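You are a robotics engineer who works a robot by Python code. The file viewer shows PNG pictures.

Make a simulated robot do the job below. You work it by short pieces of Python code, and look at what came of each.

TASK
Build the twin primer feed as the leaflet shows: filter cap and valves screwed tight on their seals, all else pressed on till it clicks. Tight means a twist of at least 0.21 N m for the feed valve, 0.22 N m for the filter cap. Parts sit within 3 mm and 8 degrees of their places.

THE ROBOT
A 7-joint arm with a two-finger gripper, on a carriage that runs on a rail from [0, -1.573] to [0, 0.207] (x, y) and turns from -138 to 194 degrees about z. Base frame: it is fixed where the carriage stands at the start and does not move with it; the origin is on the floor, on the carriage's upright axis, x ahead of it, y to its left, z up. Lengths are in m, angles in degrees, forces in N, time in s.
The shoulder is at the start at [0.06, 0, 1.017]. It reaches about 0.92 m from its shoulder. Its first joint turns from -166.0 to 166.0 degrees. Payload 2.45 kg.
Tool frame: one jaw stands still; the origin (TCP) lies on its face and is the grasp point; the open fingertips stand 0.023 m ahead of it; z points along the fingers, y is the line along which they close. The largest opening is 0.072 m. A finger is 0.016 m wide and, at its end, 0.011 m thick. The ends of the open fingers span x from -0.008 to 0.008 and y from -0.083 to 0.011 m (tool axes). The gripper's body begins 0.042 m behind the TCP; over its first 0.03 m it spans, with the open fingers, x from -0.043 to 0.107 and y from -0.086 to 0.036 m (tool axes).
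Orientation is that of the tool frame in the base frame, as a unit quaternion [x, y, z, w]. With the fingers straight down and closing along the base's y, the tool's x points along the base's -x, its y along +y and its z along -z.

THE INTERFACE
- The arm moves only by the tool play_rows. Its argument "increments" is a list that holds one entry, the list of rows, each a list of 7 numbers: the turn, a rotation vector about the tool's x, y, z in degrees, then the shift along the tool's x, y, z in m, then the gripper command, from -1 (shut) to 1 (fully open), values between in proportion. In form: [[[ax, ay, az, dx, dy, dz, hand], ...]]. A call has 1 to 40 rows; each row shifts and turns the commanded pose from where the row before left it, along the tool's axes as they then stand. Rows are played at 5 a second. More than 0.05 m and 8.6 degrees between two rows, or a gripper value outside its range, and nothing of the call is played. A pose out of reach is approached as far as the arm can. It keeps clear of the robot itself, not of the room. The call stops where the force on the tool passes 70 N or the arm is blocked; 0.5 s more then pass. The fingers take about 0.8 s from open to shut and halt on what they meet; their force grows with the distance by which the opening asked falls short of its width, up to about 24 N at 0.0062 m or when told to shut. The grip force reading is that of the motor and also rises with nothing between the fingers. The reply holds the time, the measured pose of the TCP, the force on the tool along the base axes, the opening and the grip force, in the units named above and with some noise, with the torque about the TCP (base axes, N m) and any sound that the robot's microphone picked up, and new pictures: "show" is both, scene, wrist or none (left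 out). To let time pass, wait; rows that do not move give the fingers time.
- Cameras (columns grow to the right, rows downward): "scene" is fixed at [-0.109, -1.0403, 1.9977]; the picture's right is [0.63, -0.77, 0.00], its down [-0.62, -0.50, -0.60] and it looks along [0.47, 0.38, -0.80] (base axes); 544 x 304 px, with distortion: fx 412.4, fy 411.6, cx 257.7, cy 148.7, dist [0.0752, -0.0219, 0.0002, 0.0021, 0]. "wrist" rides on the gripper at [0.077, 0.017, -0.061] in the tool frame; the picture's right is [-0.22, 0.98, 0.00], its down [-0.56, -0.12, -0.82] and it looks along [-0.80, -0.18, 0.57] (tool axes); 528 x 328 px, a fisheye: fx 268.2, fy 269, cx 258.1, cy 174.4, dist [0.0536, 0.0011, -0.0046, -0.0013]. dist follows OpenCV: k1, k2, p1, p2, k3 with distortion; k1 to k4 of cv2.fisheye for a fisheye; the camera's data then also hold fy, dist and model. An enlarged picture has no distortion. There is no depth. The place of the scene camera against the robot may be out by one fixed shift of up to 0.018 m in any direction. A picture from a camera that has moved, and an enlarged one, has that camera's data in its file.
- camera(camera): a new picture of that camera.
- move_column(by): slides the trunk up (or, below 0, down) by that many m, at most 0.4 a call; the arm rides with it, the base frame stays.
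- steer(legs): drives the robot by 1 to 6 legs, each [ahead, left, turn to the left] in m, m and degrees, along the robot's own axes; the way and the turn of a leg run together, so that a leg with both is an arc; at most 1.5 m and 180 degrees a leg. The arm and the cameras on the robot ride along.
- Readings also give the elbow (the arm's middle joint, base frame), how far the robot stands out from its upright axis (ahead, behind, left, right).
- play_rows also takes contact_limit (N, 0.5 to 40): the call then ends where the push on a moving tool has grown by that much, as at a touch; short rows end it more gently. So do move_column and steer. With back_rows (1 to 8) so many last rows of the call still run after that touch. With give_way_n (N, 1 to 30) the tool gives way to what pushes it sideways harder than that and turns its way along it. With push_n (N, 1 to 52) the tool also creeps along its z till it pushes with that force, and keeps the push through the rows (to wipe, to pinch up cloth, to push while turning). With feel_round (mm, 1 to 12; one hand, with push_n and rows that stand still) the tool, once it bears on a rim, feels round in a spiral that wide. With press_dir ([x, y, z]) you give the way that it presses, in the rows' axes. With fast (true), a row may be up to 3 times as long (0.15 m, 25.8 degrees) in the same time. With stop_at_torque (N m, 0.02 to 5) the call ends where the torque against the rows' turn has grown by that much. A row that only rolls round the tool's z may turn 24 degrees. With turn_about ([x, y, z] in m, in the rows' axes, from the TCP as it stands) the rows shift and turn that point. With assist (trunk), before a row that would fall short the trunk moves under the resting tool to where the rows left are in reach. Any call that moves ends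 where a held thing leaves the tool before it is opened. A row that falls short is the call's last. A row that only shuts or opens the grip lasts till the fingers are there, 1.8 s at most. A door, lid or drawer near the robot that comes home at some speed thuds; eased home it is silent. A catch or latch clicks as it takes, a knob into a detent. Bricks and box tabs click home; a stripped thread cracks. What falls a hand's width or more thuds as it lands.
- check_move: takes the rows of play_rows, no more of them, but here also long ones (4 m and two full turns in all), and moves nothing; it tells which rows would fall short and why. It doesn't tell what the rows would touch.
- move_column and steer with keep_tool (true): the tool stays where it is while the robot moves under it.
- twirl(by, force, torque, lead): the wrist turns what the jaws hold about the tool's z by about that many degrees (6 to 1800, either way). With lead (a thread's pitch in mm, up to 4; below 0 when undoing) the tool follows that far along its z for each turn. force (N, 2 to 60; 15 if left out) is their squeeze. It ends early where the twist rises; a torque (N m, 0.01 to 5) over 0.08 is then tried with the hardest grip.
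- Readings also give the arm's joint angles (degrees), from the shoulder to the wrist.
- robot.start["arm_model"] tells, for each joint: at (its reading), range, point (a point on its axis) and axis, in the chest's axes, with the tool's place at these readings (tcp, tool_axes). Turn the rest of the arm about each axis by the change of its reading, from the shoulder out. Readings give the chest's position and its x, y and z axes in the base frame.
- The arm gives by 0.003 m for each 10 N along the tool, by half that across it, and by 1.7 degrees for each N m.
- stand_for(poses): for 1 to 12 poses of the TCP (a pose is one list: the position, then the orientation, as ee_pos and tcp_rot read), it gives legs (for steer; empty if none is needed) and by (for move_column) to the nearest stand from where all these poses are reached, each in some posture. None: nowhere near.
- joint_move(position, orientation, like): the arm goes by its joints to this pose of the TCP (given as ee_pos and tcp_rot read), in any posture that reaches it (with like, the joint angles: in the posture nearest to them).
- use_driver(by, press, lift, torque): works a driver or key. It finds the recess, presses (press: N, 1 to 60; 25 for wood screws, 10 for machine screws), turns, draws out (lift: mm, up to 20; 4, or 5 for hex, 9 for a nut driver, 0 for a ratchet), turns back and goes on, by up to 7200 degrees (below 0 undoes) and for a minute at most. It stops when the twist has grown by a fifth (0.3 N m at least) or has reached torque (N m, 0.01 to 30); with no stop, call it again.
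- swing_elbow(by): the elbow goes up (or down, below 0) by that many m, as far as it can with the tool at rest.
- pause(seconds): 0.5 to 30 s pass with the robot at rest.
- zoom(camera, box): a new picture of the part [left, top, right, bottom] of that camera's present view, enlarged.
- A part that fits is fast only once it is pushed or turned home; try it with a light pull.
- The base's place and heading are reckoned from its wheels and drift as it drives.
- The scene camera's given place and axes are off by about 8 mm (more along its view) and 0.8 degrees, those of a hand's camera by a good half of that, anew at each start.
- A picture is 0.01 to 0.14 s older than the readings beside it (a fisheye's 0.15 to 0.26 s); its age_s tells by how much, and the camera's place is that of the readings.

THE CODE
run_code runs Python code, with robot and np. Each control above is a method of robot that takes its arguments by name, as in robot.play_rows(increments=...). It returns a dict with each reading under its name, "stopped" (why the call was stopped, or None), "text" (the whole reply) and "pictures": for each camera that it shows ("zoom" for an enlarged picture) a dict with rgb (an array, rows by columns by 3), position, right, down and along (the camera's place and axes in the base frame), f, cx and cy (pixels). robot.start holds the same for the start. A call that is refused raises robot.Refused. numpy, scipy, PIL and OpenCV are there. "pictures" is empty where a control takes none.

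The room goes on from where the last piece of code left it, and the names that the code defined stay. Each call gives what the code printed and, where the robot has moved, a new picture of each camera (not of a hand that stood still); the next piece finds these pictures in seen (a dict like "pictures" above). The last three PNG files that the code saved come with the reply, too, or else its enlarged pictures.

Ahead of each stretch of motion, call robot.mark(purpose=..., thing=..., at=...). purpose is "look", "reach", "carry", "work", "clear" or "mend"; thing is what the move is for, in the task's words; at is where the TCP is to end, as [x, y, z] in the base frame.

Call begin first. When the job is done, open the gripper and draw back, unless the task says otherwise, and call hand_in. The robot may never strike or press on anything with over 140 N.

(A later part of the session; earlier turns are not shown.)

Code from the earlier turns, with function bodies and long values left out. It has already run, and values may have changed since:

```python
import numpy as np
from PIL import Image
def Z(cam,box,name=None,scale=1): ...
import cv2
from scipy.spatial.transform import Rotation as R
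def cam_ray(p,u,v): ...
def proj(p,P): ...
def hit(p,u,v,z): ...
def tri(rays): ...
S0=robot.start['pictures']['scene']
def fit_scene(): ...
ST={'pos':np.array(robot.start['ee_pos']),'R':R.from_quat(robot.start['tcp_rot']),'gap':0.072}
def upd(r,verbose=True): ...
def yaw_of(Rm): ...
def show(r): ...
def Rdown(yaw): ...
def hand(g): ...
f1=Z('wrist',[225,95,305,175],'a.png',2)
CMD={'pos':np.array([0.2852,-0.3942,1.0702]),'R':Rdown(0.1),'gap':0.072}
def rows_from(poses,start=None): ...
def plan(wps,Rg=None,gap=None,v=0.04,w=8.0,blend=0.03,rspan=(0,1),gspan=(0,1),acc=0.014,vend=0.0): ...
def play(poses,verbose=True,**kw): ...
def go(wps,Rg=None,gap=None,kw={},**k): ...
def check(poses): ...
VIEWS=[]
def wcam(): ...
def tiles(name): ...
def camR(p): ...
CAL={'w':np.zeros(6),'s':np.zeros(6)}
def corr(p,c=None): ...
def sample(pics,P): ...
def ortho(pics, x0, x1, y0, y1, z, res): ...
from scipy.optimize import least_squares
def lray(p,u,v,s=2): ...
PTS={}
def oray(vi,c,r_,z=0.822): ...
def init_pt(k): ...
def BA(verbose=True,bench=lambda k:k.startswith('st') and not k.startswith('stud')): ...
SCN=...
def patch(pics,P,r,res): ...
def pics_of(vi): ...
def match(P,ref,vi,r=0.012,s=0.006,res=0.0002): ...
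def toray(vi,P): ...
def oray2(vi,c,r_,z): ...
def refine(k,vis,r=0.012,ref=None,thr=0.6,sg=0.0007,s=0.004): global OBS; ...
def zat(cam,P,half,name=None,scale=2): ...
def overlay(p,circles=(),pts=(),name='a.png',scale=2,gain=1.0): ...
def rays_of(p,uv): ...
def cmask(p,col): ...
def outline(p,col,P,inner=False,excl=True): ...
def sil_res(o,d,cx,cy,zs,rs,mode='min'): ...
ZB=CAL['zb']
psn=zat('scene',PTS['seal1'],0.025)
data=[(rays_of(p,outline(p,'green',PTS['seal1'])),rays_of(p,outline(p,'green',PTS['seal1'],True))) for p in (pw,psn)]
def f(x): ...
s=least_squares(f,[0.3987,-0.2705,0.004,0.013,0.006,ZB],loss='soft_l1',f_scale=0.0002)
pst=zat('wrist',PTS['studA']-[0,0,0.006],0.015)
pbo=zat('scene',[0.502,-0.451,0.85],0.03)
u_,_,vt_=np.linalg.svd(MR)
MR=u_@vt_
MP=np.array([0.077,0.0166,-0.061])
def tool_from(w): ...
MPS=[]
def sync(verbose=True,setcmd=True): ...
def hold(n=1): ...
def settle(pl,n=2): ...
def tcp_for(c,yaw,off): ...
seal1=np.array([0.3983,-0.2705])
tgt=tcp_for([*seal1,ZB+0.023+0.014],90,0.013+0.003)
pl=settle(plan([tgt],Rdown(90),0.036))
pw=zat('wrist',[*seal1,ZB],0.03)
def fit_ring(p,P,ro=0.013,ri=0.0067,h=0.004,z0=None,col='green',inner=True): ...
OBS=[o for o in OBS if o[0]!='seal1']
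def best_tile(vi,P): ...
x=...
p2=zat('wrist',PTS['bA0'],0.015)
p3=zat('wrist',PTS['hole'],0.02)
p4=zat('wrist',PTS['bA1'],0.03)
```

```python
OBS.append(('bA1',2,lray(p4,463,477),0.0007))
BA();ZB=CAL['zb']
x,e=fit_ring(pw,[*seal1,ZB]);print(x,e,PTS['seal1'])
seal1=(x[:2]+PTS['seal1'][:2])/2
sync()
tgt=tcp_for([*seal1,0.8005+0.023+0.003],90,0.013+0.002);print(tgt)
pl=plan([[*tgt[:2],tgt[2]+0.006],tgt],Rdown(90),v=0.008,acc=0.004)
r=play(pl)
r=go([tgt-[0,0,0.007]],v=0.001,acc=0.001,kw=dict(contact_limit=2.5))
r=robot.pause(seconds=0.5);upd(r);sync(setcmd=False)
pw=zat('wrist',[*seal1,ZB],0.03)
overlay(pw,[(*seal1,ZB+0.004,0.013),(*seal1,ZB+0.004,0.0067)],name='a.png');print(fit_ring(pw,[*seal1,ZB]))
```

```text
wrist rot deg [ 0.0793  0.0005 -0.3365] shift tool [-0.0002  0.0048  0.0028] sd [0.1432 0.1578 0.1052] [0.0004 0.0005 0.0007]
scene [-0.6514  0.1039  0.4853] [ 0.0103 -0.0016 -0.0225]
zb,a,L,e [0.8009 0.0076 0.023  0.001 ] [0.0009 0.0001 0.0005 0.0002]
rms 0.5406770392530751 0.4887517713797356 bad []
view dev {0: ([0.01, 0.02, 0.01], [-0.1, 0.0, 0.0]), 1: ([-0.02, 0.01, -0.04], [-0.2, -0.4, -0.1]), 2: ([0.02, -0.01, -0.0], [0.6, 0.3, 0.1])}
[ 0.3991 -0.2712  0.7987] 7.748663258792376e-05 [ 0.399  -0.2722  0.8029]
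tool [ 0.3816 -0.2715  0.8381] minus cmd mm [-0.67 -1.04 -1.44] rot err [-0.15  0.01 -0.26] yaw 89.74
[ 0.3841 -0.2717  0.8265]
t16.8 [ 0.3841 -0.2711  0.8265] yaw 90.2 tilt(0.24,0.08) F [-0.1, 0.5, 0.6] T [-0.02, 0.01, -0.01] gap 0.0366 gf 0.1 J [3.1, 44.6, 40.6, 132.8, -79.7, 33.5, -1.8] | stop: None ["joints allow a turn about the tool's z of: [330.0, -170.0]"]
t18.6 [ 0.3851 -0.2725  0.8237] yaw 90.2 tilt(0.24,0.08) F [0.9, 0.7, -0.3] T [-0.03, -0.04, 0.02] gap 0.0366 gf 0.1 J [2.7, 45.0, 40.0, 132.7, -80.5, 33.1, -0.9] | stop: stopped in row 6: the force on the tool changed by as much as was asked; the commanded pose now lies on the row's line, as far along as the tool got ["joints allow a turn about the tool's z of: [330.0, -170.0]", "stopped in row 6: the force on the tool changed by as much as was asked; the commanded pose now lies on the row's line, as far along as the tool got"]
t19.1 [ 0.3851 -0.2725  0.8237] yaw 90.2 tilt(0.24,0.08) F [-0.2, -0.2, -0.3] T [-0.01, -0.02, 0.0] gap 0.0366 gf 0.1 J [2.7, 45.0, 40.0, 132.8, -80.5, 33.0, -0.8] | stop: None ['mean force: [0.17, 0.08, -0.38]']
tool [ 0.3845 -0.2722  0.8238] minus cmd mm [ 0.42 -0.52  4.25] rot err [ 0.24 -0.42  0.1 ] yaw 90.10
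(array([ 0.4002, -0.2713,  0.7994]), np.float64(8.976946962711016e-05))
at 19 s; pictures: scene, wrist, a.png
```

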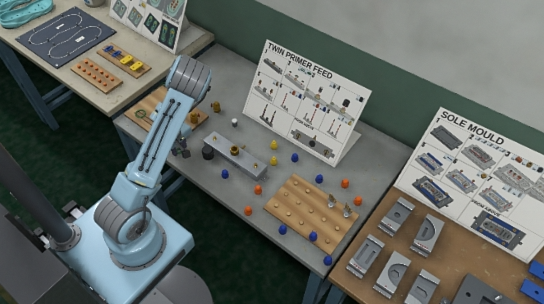

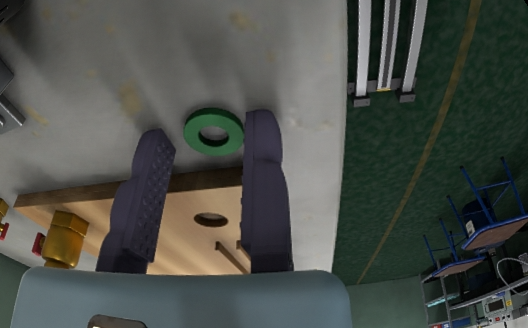

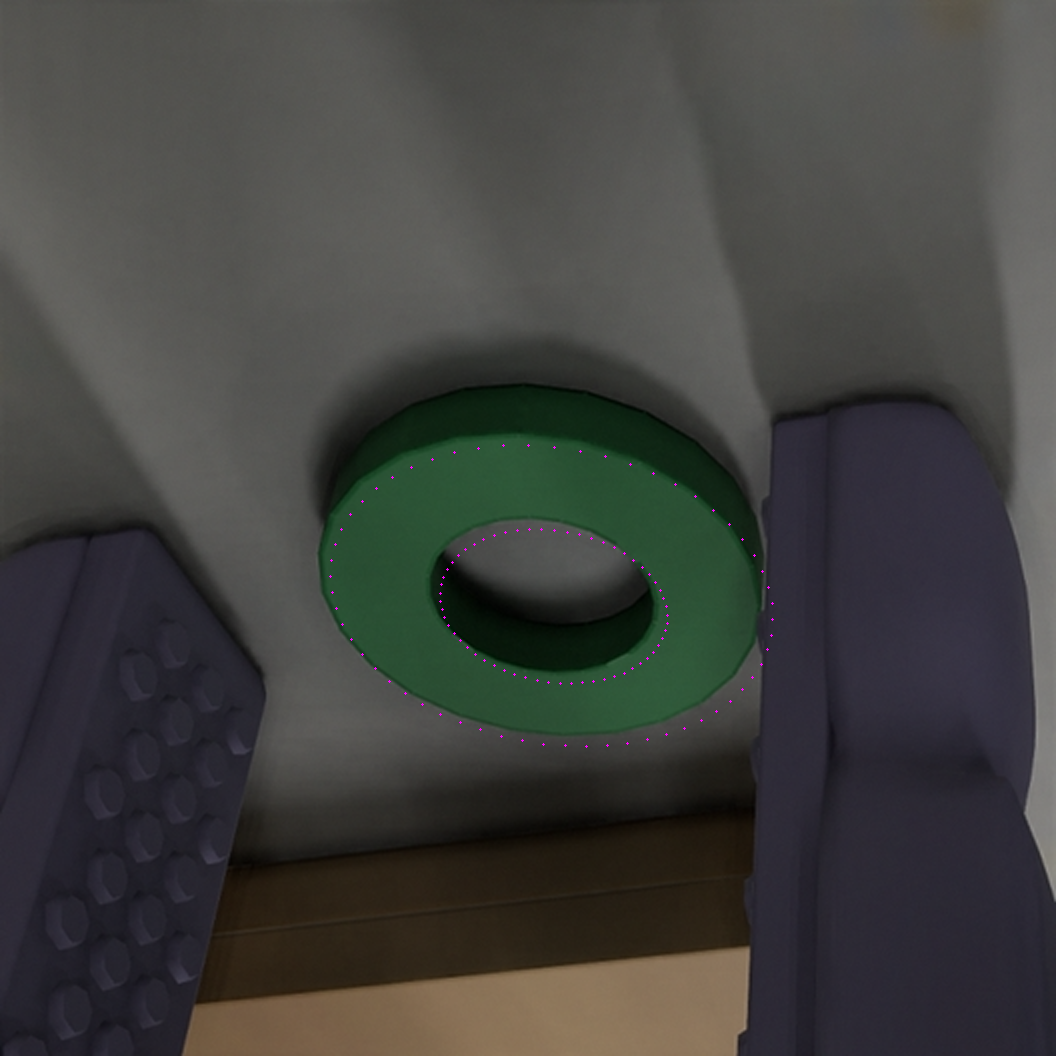

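```python
CMD['pos']=np.array([0.3848,-0.2707,0.8237]);CMD['R']=R.from_rotvec(np.radians([0.15,0,0.2]))*Rdown(90)
def grip(g,n=1,**kw):
    r=play([(CMD['pos'].copy(),CMD['R'],g)]*n,**kw);return r
r=play([(CMD['pos']+[0,0,0.0002],CMD['R'],0.029),(CMD['pos']+[0,0,0.0002],CMD['R'],0.021)]+[(CMD['pos']+[0,0,0.0002],CMD['R'],0.021)]*2)
sync(setcmd=False)
pw=zat('wrist',[*seal1,ZB],0.03,'a.png');x,e=fit_ring(pw,[*seal1,ZB]);print(x,e,ST['tR'].inv().apply(x-ST['tp']))
```

```text
t20.2 [ 0.3851 -0.2726  0.8237] yaw 90.2 tilt(0.24,0.08) F [0.3, 0.0, -0.1] T [0.01, 0.01, 0.0] gap 0.0238 gf 11.8 J [2.7, 45.0, 40.0, 132.8, -80.5, 33.1, -0.8] | stop: None ['mean force: [0.01, 0.27, -0.12]', "joints allow a turn about the tool's z of: [330.0, -170.0]"]
tool [ 0.3845 -0.2722  0.8237] minus cmd mm [-0.3  -1.51 -0.15] rot err [ 0.09 -0.41 -0.1 ] yaw 90.10
[ 0.3968 -0.2719  0.8001] 0.0001749714989560244 [-0.0002 -0.0122  0.0238]
at 20 s; pictures: scene, wrist, a.png
```

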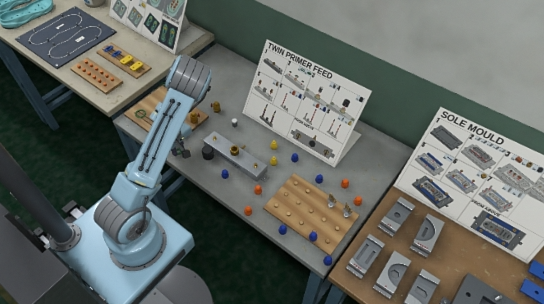

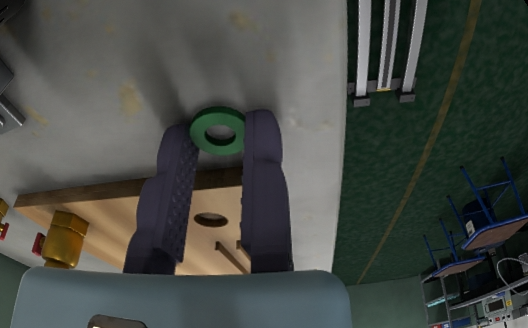

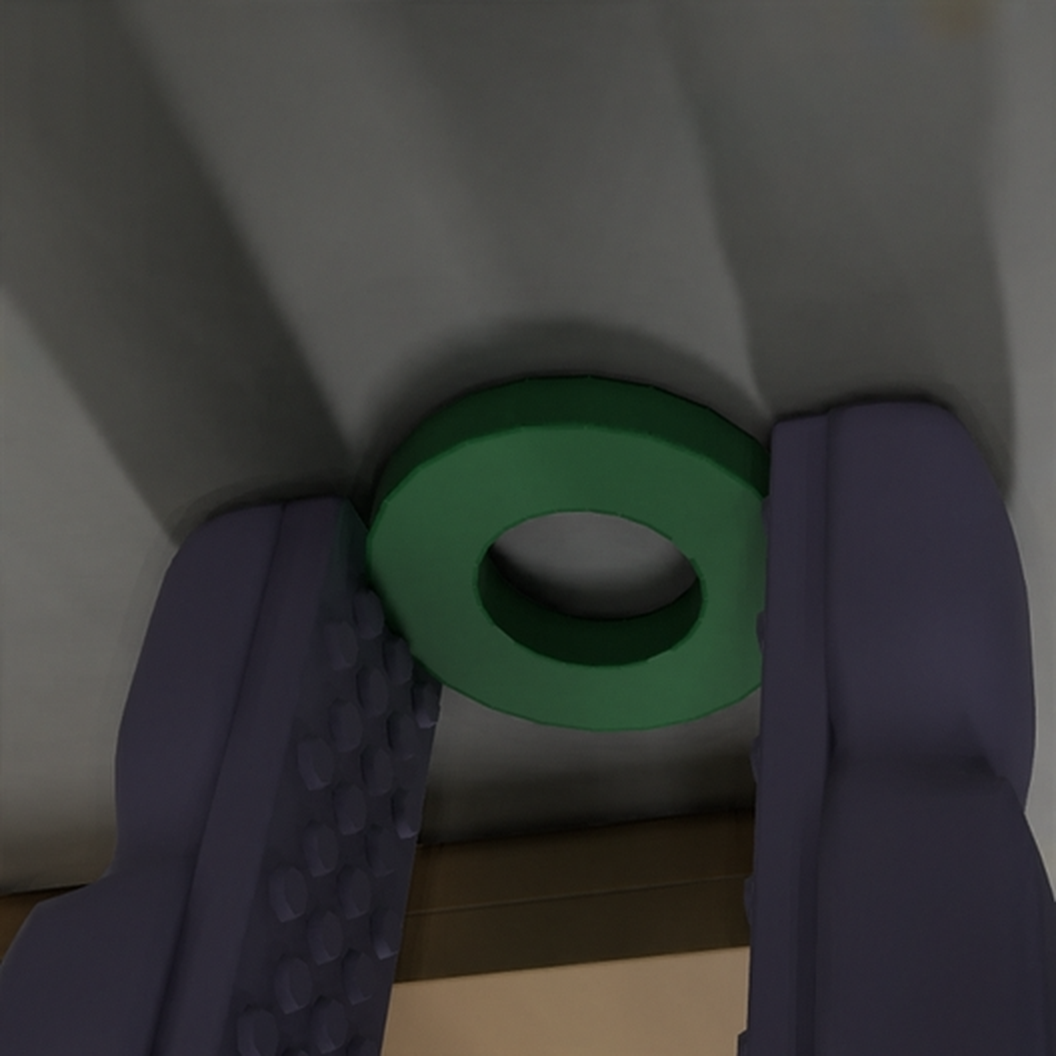

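```python
studA=np.array([0.502,-0.357]);ZT=0.8365
tgt=tcp_for([*studA,0.895],90,0.0122)
robot.mark(purpose='carry',thing='small seal',at=[*tgt[:2],ZT+0.024])
pl=settle(plan([[*CMD['pos'][:2],0.90],[*tgt[:2],0.905],tgt],Rdown(90),v=0.03),3)
r=play(pl);sync(setcmd=False)
v=tiles('over_studA')
pw=zat('wrist',[*studA,0.855],0.03)
overlay(pw,[(*studA,0.8485,0.005),(*studA,ZT,0.006)],name='a.png')
pin=ST['tp']+ST['tR'].apply([0,-0.0122,0.0238]);x,e=fit_ring(pw,pin);print(x,e,ST['tR'].inv().apply(x-ST['tp']))
```

```text
t22.7 [ 0.4907 -0.3582  0.8952] yaw 90.2 tilt(0.24,0.08) F [0.1, -0.4, 0.6] T [0.01, -0.02, -0.02] gap 0.0238 gf 11.7 J [24.4, 43.0, 50.3, 118.8, -63.8, 49.5, -44.2] | stop: None ['mean force: [0.0, -0.16, 0.08]', "joints allow a turn about the tool's z of: [360.0, -130.0]"]
tool [ 0.4907 -0.3581  0.8952] minus cmd mm [ 0.87 -1.1   0.25] rot err [ 0.33 -0.36  0.15] yaw 90.15
[ 0.5029 -0.3577  0.8716] 0.00013494654133708924 [-0.0002 -0.0121  0.0237]
at 23 s; pictures: scene, wrist, a.png
```

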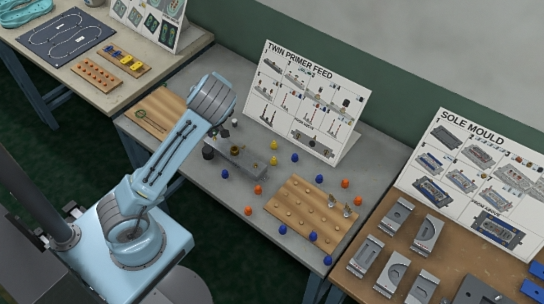

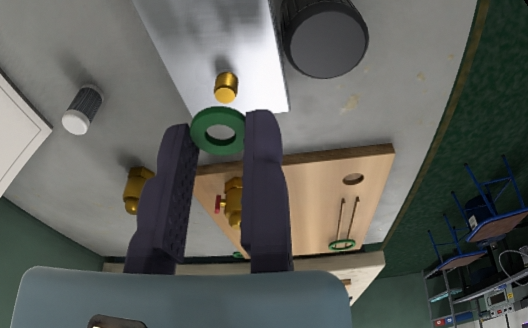

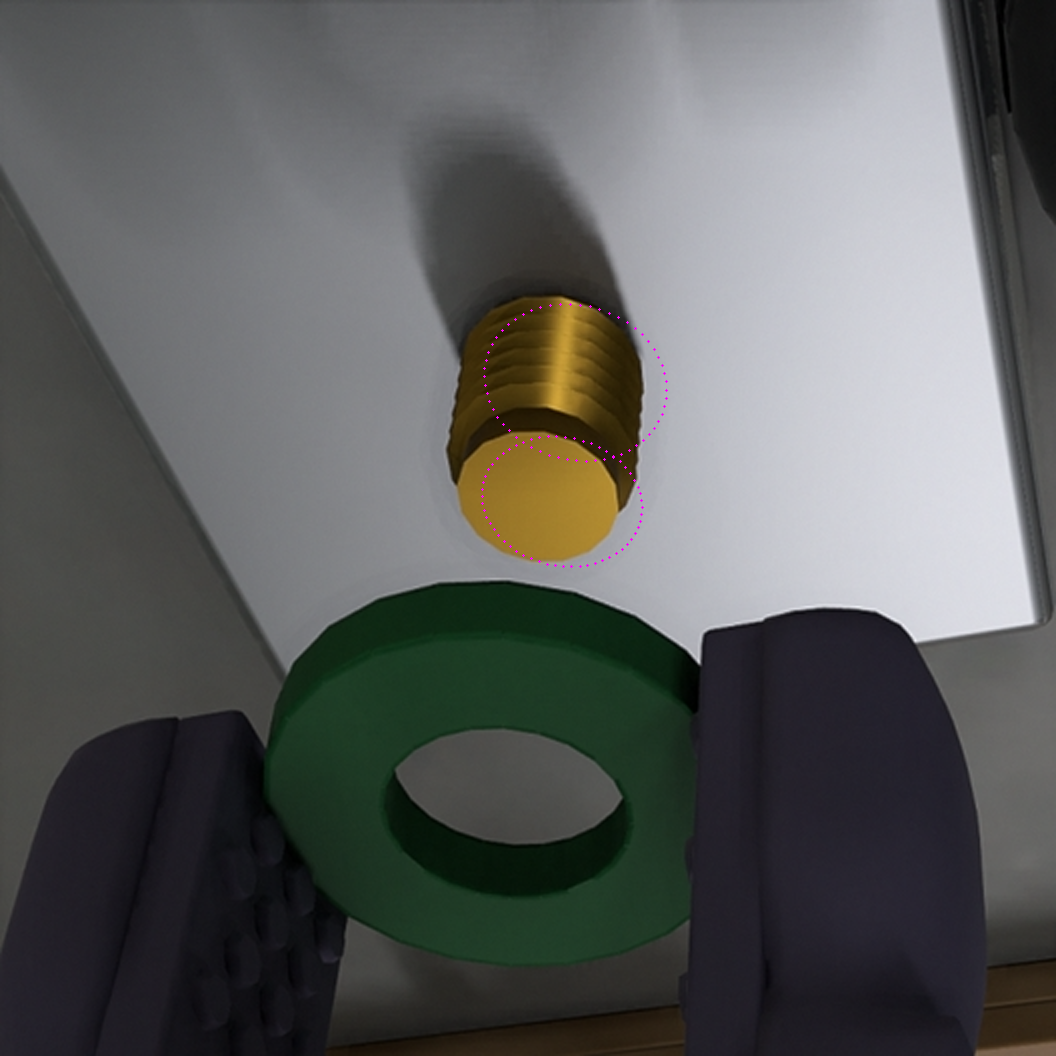

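```python
OBS.append(('studA',3,lray(pw,538,497),0.0005))
OBS=[o for o in OBS if not(o[0]=='studA' and o[1]==1)]+[('studA',1,lray(pst,511,602),0.0005)]
OBS.append(('c2',3,lray(pw,1049,622),0.002))
BA(False)
for k in ['st1','st2','st3']: refine(k,[0,1,2,3,'s'],0.007,s=0.004,thr=0.6)
PTS['hole'][2]=ZB+0.012
OBS=[o for o in OBS if o[0]!='hole']
refine('hole',[0,1,2,3,'s'],0.013,thr=0.4)
p2=zat('wrist',PTS['bA0'],0.02);overlay(p2,pts=[PTS['bA0']],name='a.png')
p3=zat('wrist',PTS['filtT']-[0,0,0.015],0.03);overlay(p3,[(*PTS['filtT'],0.008)],name='b.png')
p4=zat('wrist',PTS['capT'],0.035);overlay(p4,[(*PTS['capT'],0.017)],name='c.png',gain=1.5)
BA();print(PTS['studA'],PTS['studB'],PTS['c2'])
```

```text
st1 1 [0.  0.4] 0.91 ; st1 2 [-1.5 -0.3] 0.5 ; st1 3 [-0.7 -3.7] 0.48 ; st1 s [0.3 0.5] 0.8 ; 
st2 1 [ 0.4 -0.1] 0.49 ; st2 2 [-0.8 -0.1] 0.71 ; st2 3 [-1.3  1.6] 0.16 ; st2 s [ 0.1 -0. ] 0.88 ; 
st3 1 [-0.2  0.2] 0.72 ; st3 2 [-1.4  1.3] 0.2 ; st3 3 [-0.9 -1.5] 0.44 ; st3 s [0.1 0. ] 0.83 ; 
hole 1 [0.1 1. ] 0.93 ; hole 2 [-1.5 -1.3] 0.79 ; hole 3 [ 1.3 -1.2] 0.78 ; hole s [-0.1 -0. ] 0.82 ; 
wrist rot deg [-0.0076  0.0257 -0.3225] shift tool [-0.0002  0.0047  0.0031] sd [0.0928 0.1359 0.0932] [0.0004 0.0005 0.0006]
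scene [-0.5395  0.1976  0.4794] [ 0.0087  0.001  -0.0251]
zb,a,L,e [0.8004 0.0076 0.023  0.0009] [0.0008 0.0001 0.0005 0.0002]
rms 0.4872303813283657 0.5247678792724557 bad []
view dev {0: ([0.02, 0.02, 0.01], [-0.2, -0.0, 0.1]), 1: ([-0.04, 0.01, -0.01], [-0.0, -0.2, -0.2]), 2: ([0.03, -0.01, -0.04], [1.0, 0.2, 0.0]), 3: ([0.0, 0.01, 0.03], [-0.1, 0.1, 0.0])}
[ 0.5029 -0.3583  0.8494] [ 0.5032 -0.5481  0.8484] [ 0.4736 -0.3293  0.8357]
at 23 s; pictures: a.png, b.png, c.png
```

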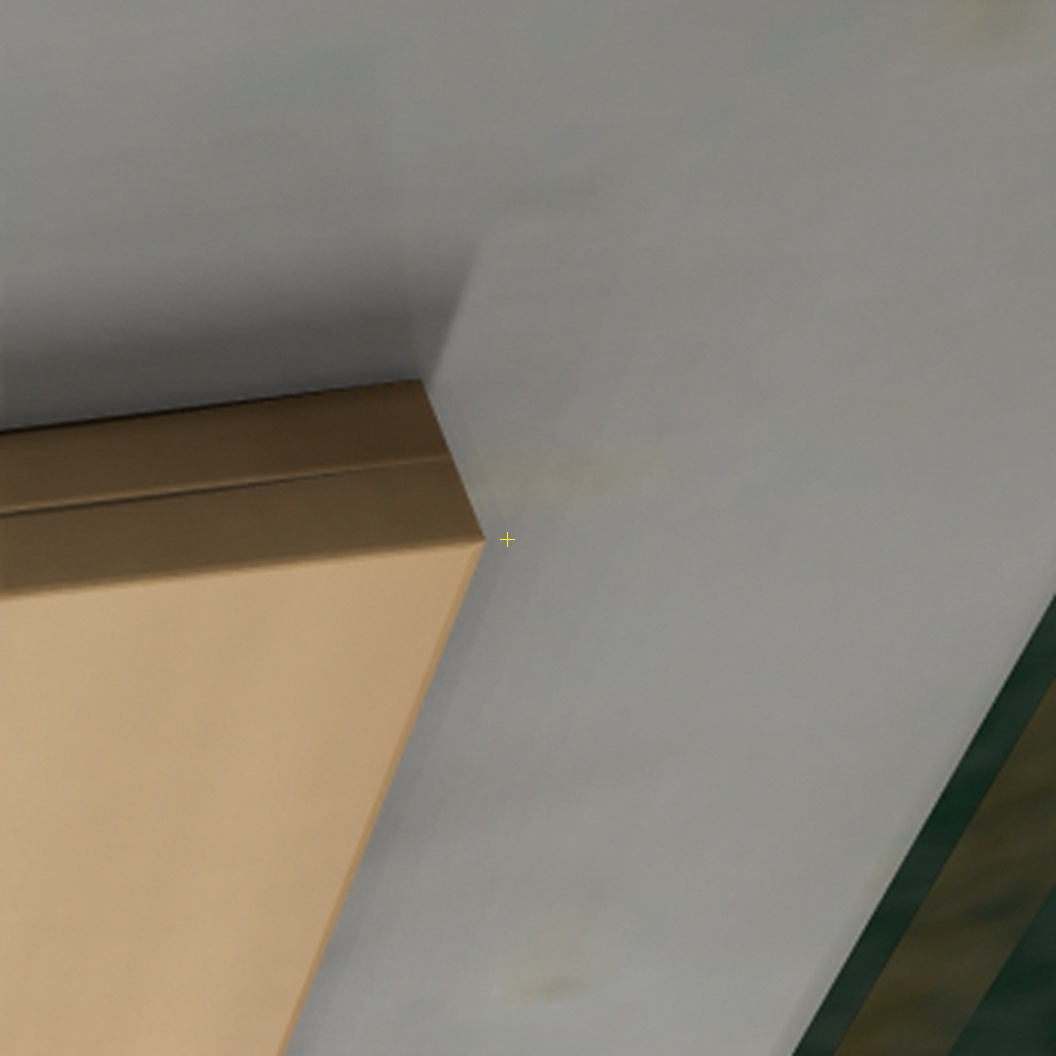

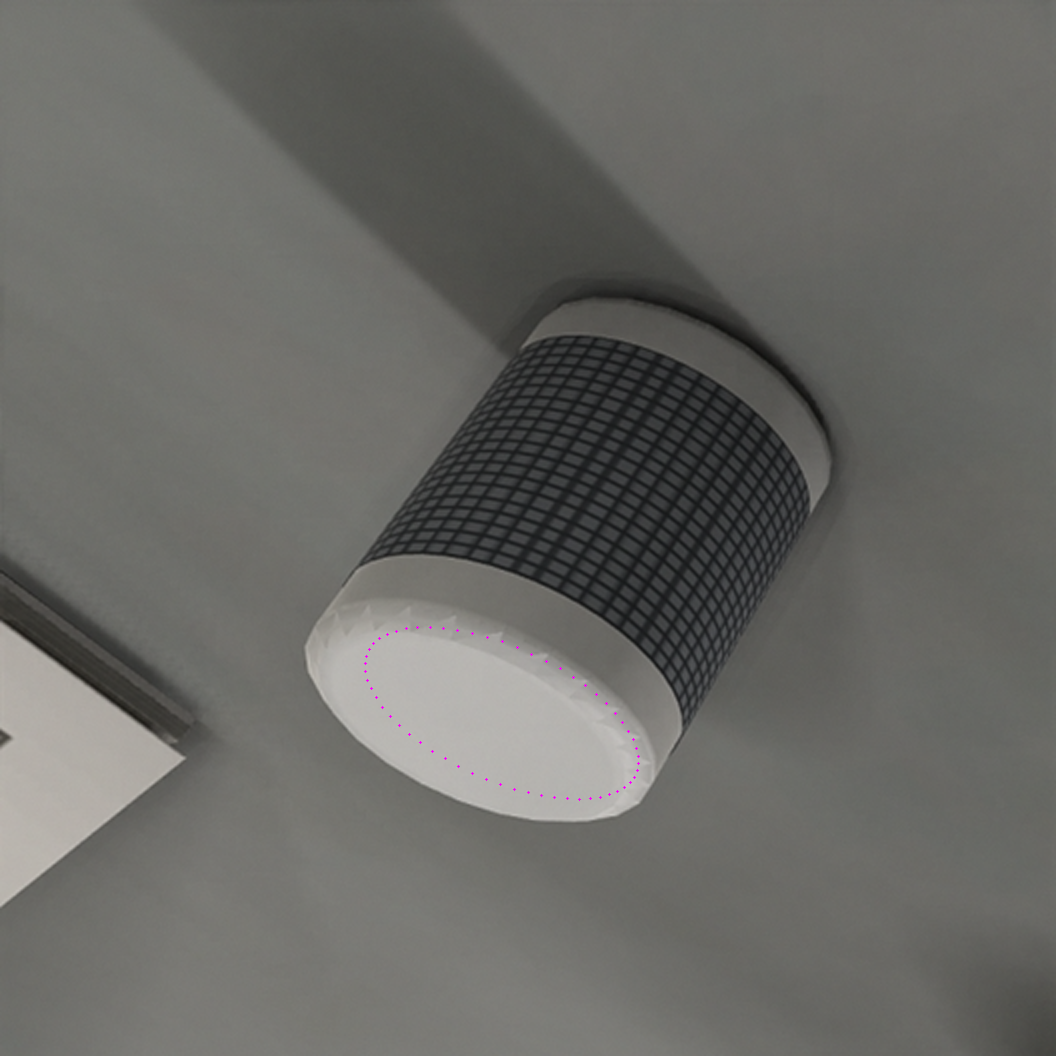

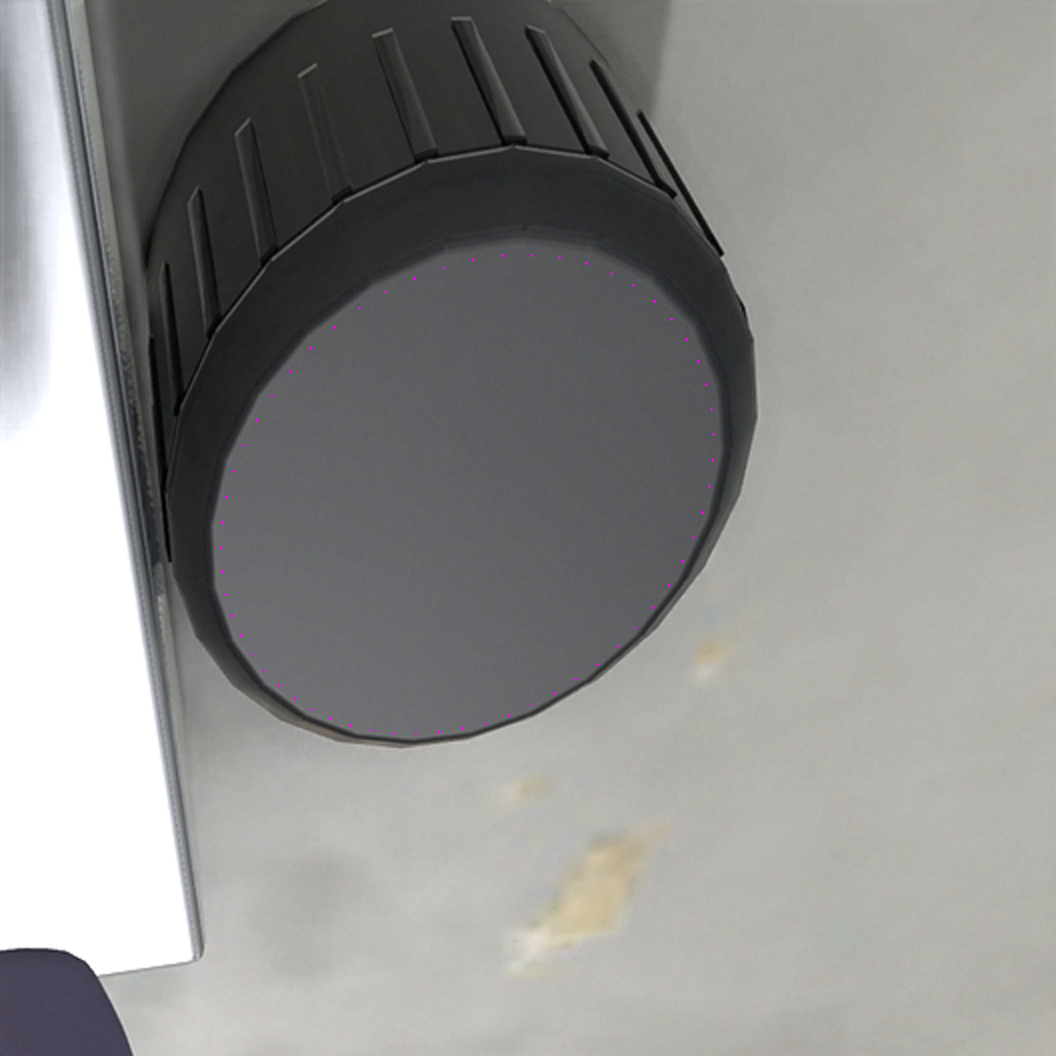

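```python
OBS.append(('bA0',3,lray(p2,485,540),0.0007));BA(False)
x,e=fit_ring(pw,pin);st=hit(corr(pw),538/2-.25,497/2-.25,PTS['studA'][2]);print(x,st,PTS['studA'])
d=(st+PTS['studA'])[:2]/2-x[:2];print(d)
tp=CMD['pos']+[*d,0]
r=go([[*tp[:2],0.885],[*tp[:2],0.8745]],v=0.008,acc=0.004)
robot.mark(purpose='carry',thing='small seal',at=[*tp[:2],0.86])
r=go([[*tp[:2],0.856]],v=0.002,acc=0.002,kw=dict(contact_limit=3))
r=robot.pause(seconds=0.5);upd(r);sync(setcmd=False)
pw=zat('wrist',[*studA,0.84],0.03,'a.png')
pin=ST['tp']+ST['tR'].apply([0,-0.0122,0.0238]);x,e=fit_ring(pw,pin,inner=False);print(x,e,ST['tR'].inv().apply(x-ST['tp']))
```

```text
[ 0.5029 -0.3577  0.8716] [ 0.5031 -0.3583  0.8493] [ 0.5029 -0.3582  0.8493]
[ 0.     -0.0006]
t23.8 [ 0.4906 -0.3581  0.8746] yaw 90.2 tilt(0.24,0.08) F [0.4, -0.4, -0.5] T [0.02, 0.0, -0.01] gap 0.0238 gf 11.5 J [22.8, 44.8, 47.8, 119.2, -65.9, 47.0, -41.3] | stop: None ["joints allow a turn about the tool's z of: [360.0, -130.0]"]
t26.3 [ 0.49   -0.3583  0.8587] yaw 90.2 tilt(0.24,0.08) F [-0.1, 0.4, 0.1] T [0.01, -0.02, 0.0] gap 0.0236 gf 10.9 J [21.5, 46.2, 45.9, 119.5, -67.5, 45.0, -39.0] | stop: stopped in row 10: the force on the tool changed by as much as was asked; the commanded pose now lies on the row's line, as far along as the tool got ["joints allow a turn about the tool's z of: [360.0, -130.0]", "stopped in row 10: the force on the tool changed by as much as was asked; the commanded pose now lies on the row's line, as far along as the tool got"]
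t26.8 [ 0.4901 -0.3583  0.8587] yaw 90.2 tilt(0.24,0.08) F [0.2, -0.2, 0.4] T [-0.01, -0.01, 0.0] gap 0.0236 gf 10.6 J [21.5, 46.2, 45.9, 119.5, -67.5, 45.0, -39.0] | stop: None ['mean force: [-0.09, -0.07, 0.18]']
tool [ 0.4913 -0.3583  0.8592] minus cmd mm [ 1.41 -0.65  3.22] rot err [ 0.17 -0.32  0.21] yaw 90.21
[ 0.5036 -0.3569  0.8348] 0.0006117576960481784 [-0.0013 -0.0122  0.0244]
at 27 s; pictures: scene, wrist, a.png
```

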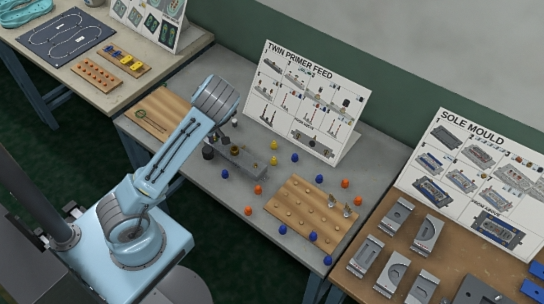

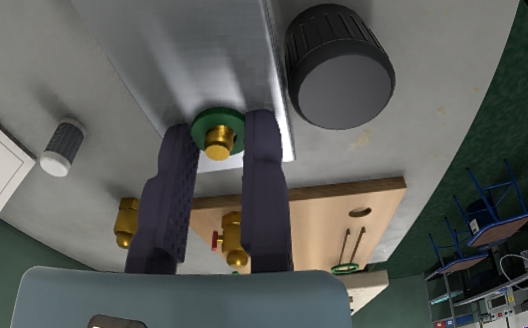

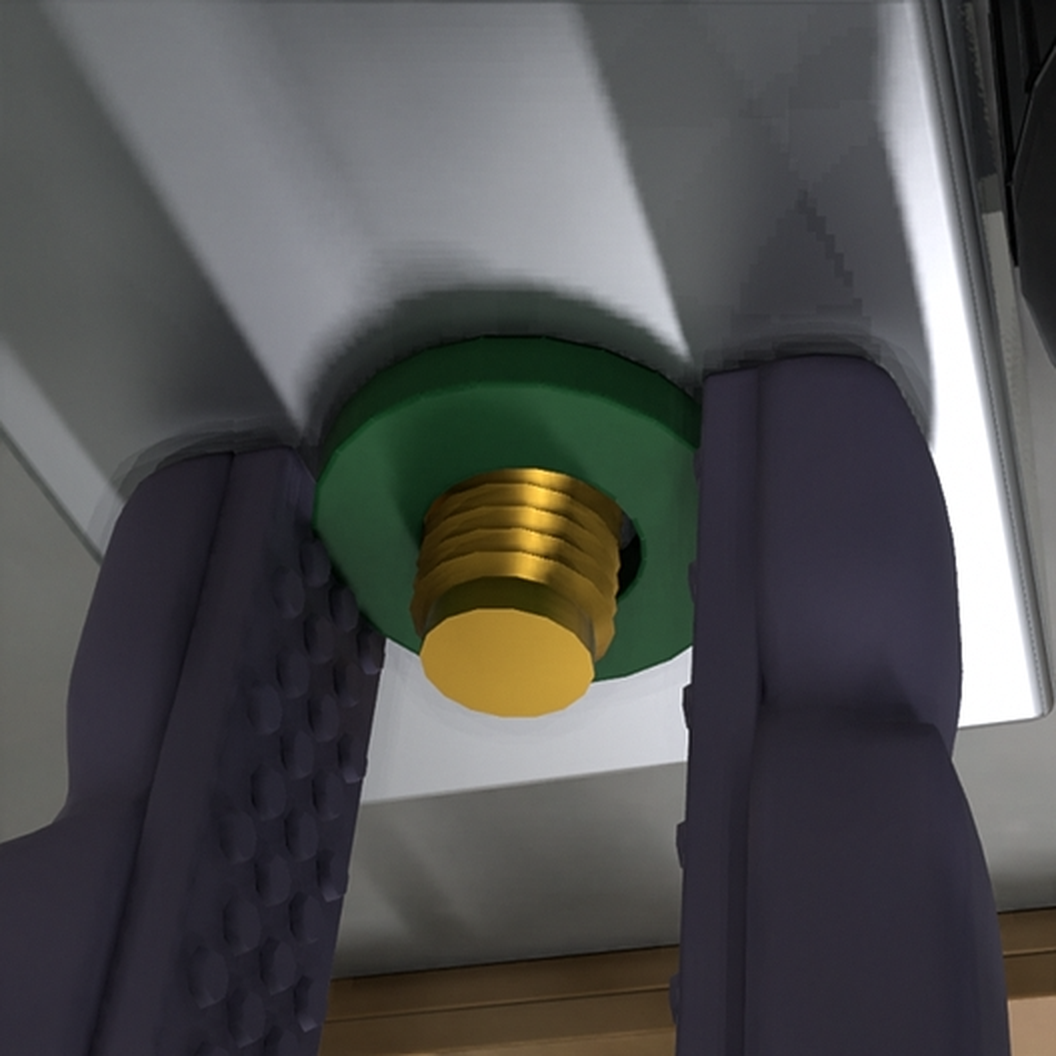

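```python
ZB=0.8002;ZT=0.8352
ims=[ortho(pics_of(vi),0.54,0.66,-0.04,0.08,ZB+0.004,0.00025) for vi in (0,1,3)]
Image.fromarray(np.hstack(ims)).save('a.png')
ims=[ortho(pics_of(vi),0.36,0.48,-0.10,0.02,0.8245,0.00025) for vi in (0,1,3)]
Image.fromarray(np.hstack(ims)).save('b.png')
pr=zat('scene',[0.5,-0.02,0.81],0.12,'c.png')
data=[]
for p in (best_tile(0,PTS['ring']),best_tile(1,PTS['ring']),zat('scene',PTS['ring'],0.04),zat('wrist',PTS['ring'],0.035)):
    try: data.append((rays_of(p,outline(p,'green',PTS['ring'])),rays_of(p,outline(p,'green',PTS['ring'],True))))
    except Exception as e: print('skip',e)
def f(x):
    zs=np.linspace(x[5],x[5]+x[2],5)
    return np.concatenate([np.r_[sil_res(*a,x[0],x[1],zs,np.full(5,x[3])),sil_res(*b,x[0],x[1],zs,np.full(5,x[4]),'max')] for a,b in data])
s=least_squares(f,[0.423,-0.045,0.004,0.021,0.017,0.82],loss='cauchy',f_scale=0.0003);print(s.x,np.median(np.abs(s.fun)))
```

```text
[ 0.4267 -0.0417  0.0016  0.0205  0.016   0.8196] 0.0004960008046217945
at 27 s; pictures: a.png, b.png, c.png
```

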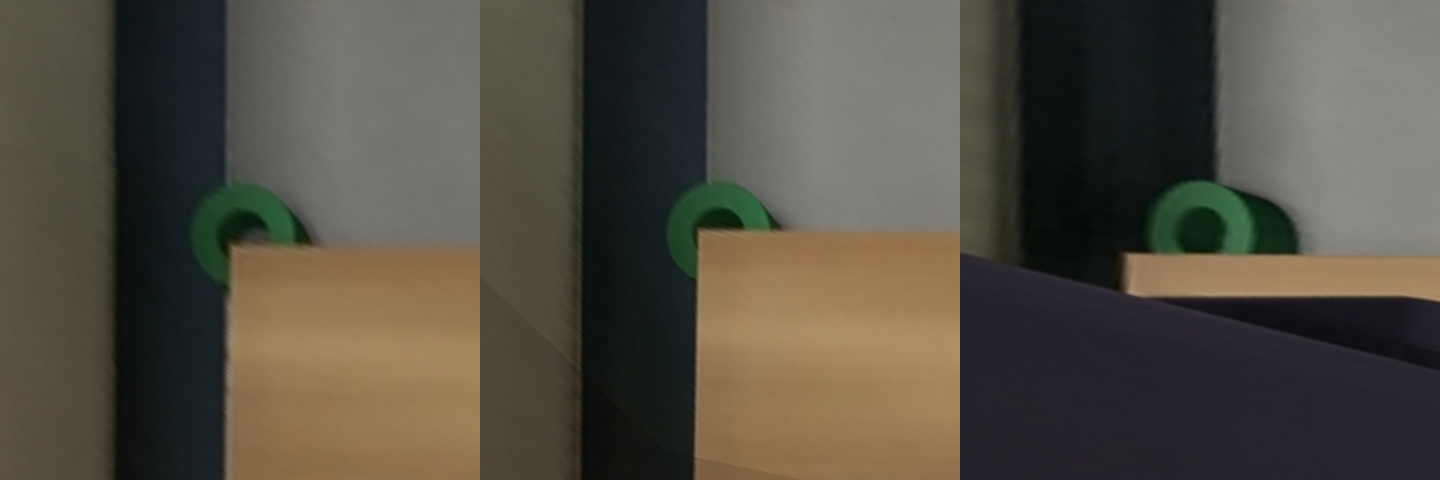

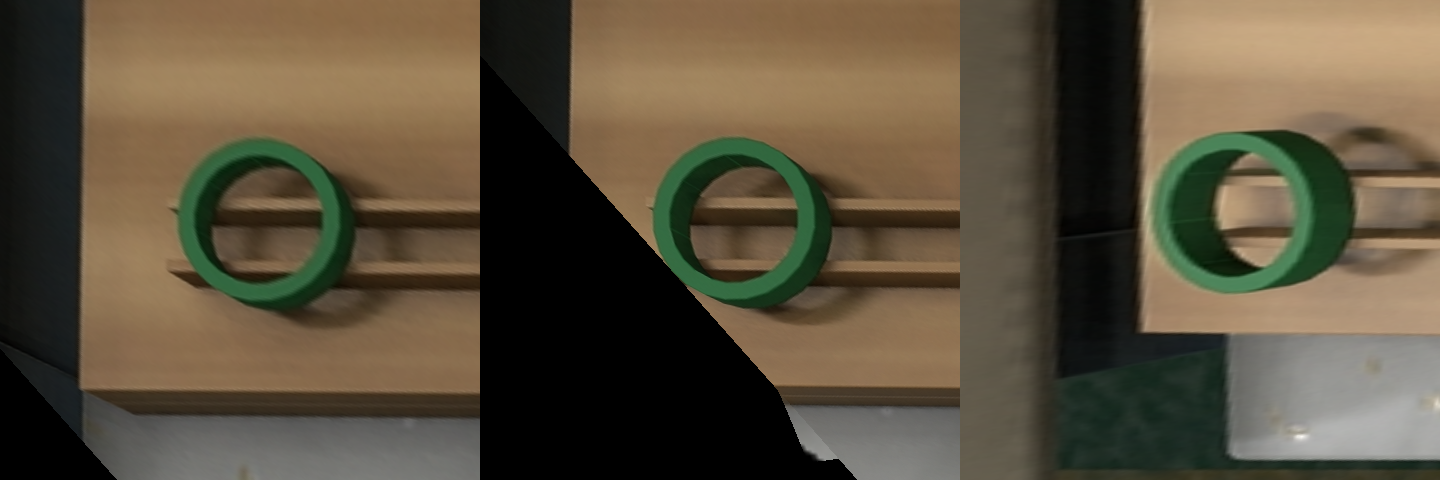

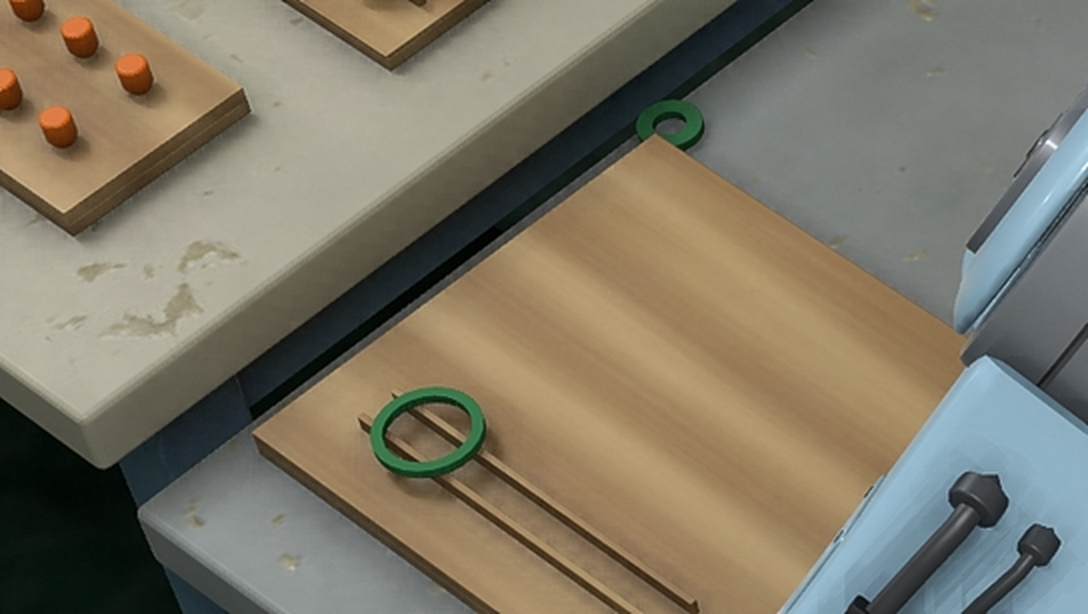

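```python
def toolray(p,u,v,s=2):
    cw=CAL['w'];return MP+MR@cw[3:],MR@R.from_rotvec(cw[:3]).as_matrix()@lray(p,u,v,s)
ff=Z('wrist',[190,100,370,280],'a.png')
pe=zat('scene',[0.36,0.04,0.83],0.06,'b.png')
pw3=zat('wrist',[0.37,0.04,0.83],0.08,'c.png')
for u,v in [(600,225),(680,350),(735,540),(752,780),(735,950),(770,1050)]:
    o,d=toolray(f1,u,v);print((u,v),o+d*(0.008-o[0])/d[0],o+d*(0.0-o[0])/d[0])
```

```text
(600, 225) [0.008  0.011  0.0208] [0.     0.0098 0.0299]
(680, 350) [0.008  0.0132 0.015 ] [0.     0.0123 0.0235]
(735, 540) [0.008  0.0144 0.0073] [0.     0.0136 0.0149]
(752, 780) [ 0.008   0.0145 -0.0012] [0.     0.0137 0.0054]
(735, 950) [ 0.008   0.0138 -0.0065] [ 0.      0.0129 -0.0006]
(770, 1050) [ 0.008   0.0145 -0.0097] [ 0.      0.0137 -0.0041]
at 27 s; pictures: a.png, b.png, c.png
```

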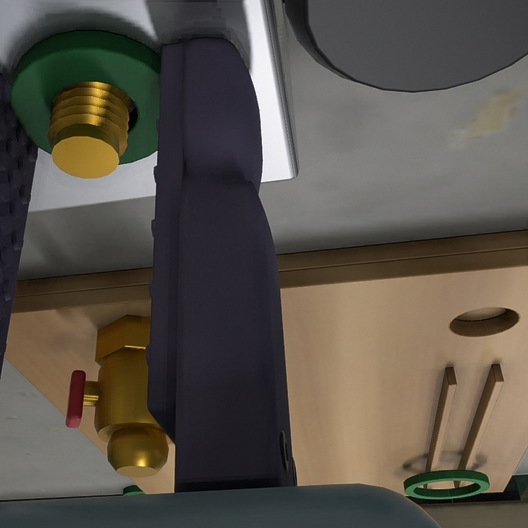

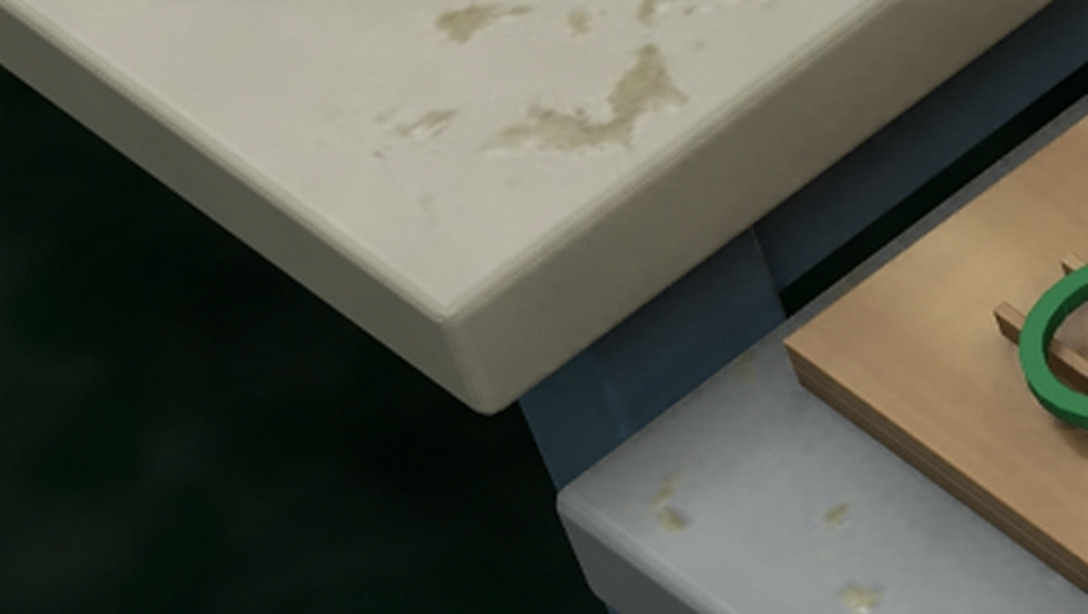

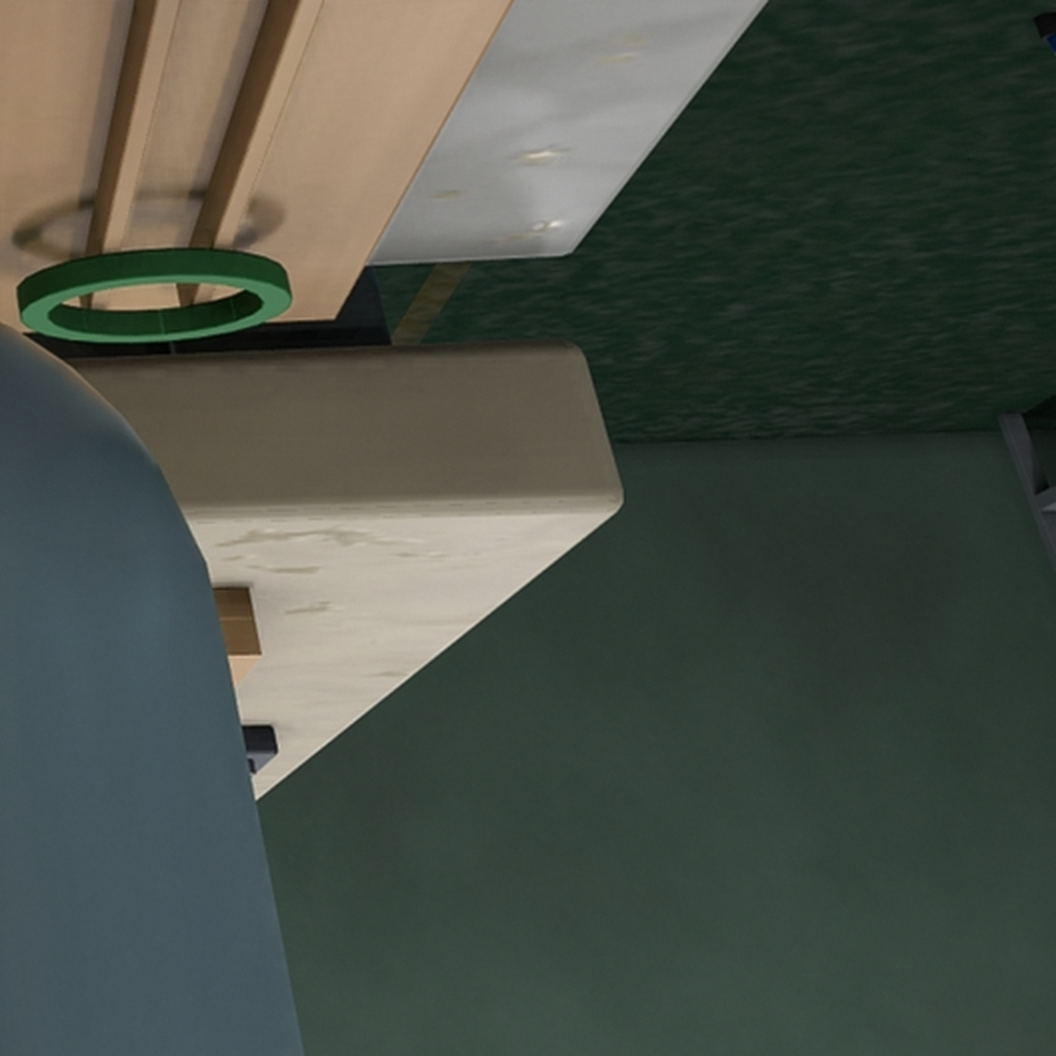

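```python
def wray(p,u,v,s=2): return cam_ray(corr(p),(u+.5)/s-.5,(v+.5)/s-.5)
print('top',tri([wray(pe,445,314),wray(pw3,624,502)]),'bottom',tri([wray(pe,489,418),wray(pw3,578,338)]),'own corner',tri([wray(pe,556,497),wray(pw3,572,255)]))
for u,v in [(288,470),(290,420),(280,330),(268,215)]:
    o,d=toolray(ff,u,v,1);print((u,v),o+d*(0.008-o[0])/d[0])
seal2=np.array([0.6015,0.0195])
CMD['pos'][2]=0.8589
t2=tcp_for([*seal2,0.8237],66,0.0145);print(t2)
pl=plan([CMD['pos']+[0,0,0.06],[t2[0],t2[1],0.92],t2],Rdown(66));print(len(pl),check(pl))
```

```text
top (array([0.3443, 0.0456, 0.8368]), [np.float64(0.0009415207567299823), np.float64(0.0009415207567300486)]) bottom (array([0.344 , 0.0453, 0.809 ]), [np.float64(0.0006662267539417421), np.float64(0.0006662267539417305)]) own corner (array([0.3443, 0.0315, 0.7974]), [np.float64(9.711021909803408e-05), np.float64(9.711021909798899e-05)])
(288, 470) [ 0.008   0.015  -0.0387]
(290, 420) [ 0.008   0.0155 -0.034 ]
(280, 330) [ 0.008   0.0152 -0.0244]
(268, 215) [ 0.008   0.0147 -0.0097]
[0.5883 0.0254 0.8237]
16 every row is in reach
at 27 s; pictures: scene, wrist
```

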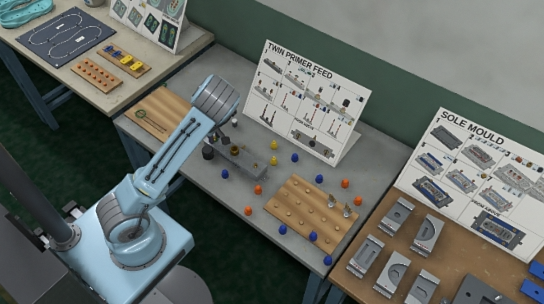

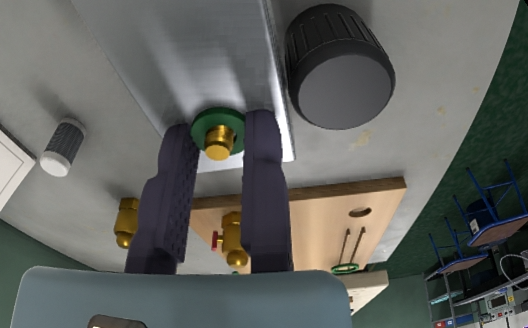

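```python
def release_rows(gap,back=0.001,n=2):
    p=CMD['pos']+CMD['R'].apply([0,back,0])
    g0=CMD['gap']
    return [(CMD['pos'].copy(),CMD['R'],gap)]+[(p,CMD['R'],gap)]*(n-1)
def chain(*fs):
    """plan several stretches one after the other, as one flowing list of rows"""
    save=dict(CMD);out=[]
    for f in fs:
        pl=f();out+=pl;CMD['pos'],CMD['R'],CMD['gap']=pl[-1][0].copy(),pl[-1][1],pl[-1][2]
    CMD.update(save);return out
robot.mark(purpose='clear',thing='small seal',at=[*CMD['pos'][:2],0.90])
r=play(release_rows(0.036))
robot.mark(purpose='reach',thing='second small seal',at=t2.tolist())
pl=settle(plan([CMD['pos']+[0,0,0.065],[t2[0],t2[1],0.925],[t2[0],t2[1],0.866]],Rdown(66),rspan=(0.12,0.85)),3)
r=play(pl);sync(setcmd=False)
v=tiles('over_seal2')
pw=zat('wrist',[*seal2,ZB],0.045)
x,e=fit_ring(pw,[*seal2,ZB],z0=ZB);print(x,e,fit_ring(pw,[*seal2,ZB]))
def foot(tp,yaw,z,gap):
    Rm=Rdown(yaw);o=[]
    for y0,y1 in ((0,0.0155),(-gap,-gap-0.0155)):
        for a in (-0.008,0.008):
            for b in (y0,y1):
                p=np.array(tp)+Rm.apply([a,b,0]);o.append([p[0],p[1],z])
    return o
overlay(pw,[(*x[:2],ZB+0.004,0.013)],pts=foot(t2,66,0.812,0.036),name='a.png')
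Z('scene',[215,135,255,165],'b.png',2)
```

```text
t27.9 [ 0.4906 -0.3587  0.8596] yaw 90.2 tilt(-0.08,-0.24) F [-0.2, -0.4, 0.1] T [-0.02, 0.02, 0.0] gap 0.0356 gf 0.1 J [21.3, 46.1, 45.8, 119.4, -67.3, 45.5, -39.3] | stop: None ["joints allow a turn about the tool's z of: [360.0, -130.0]"]
t31.6 [0.5872 0.0245 0.8663] yaw 65.8 tilt(-0.03,0.25) F [-0.4, 0.5, 0.4] T [-0.04, 0.01, 0.01] gap 0.0356 gf 0.0 J [-31.3, 72.8, 36.4, 40.8, -61.7, 87.7, -36.3] | stop: None ['mean force: [0.43, 0.01, -0.1]', "joints allow a turn about the tool's z of: [220.0, -130.0]"]
tool [0.5891 0.025  0.8664] minus cmd mm [ 0.81 -0.41  0.39] rot err [ 0.15 -0.15 -0.19] yaw 65.81
[0.6028 0.0209 0.8002] 0.00013612113614844918 (array([0.6034, 0.0214, 0.7991]), np.float64(9.742785855808723e-05))
at 32 s; pictures: scene, wrist, a.png, b.png
```

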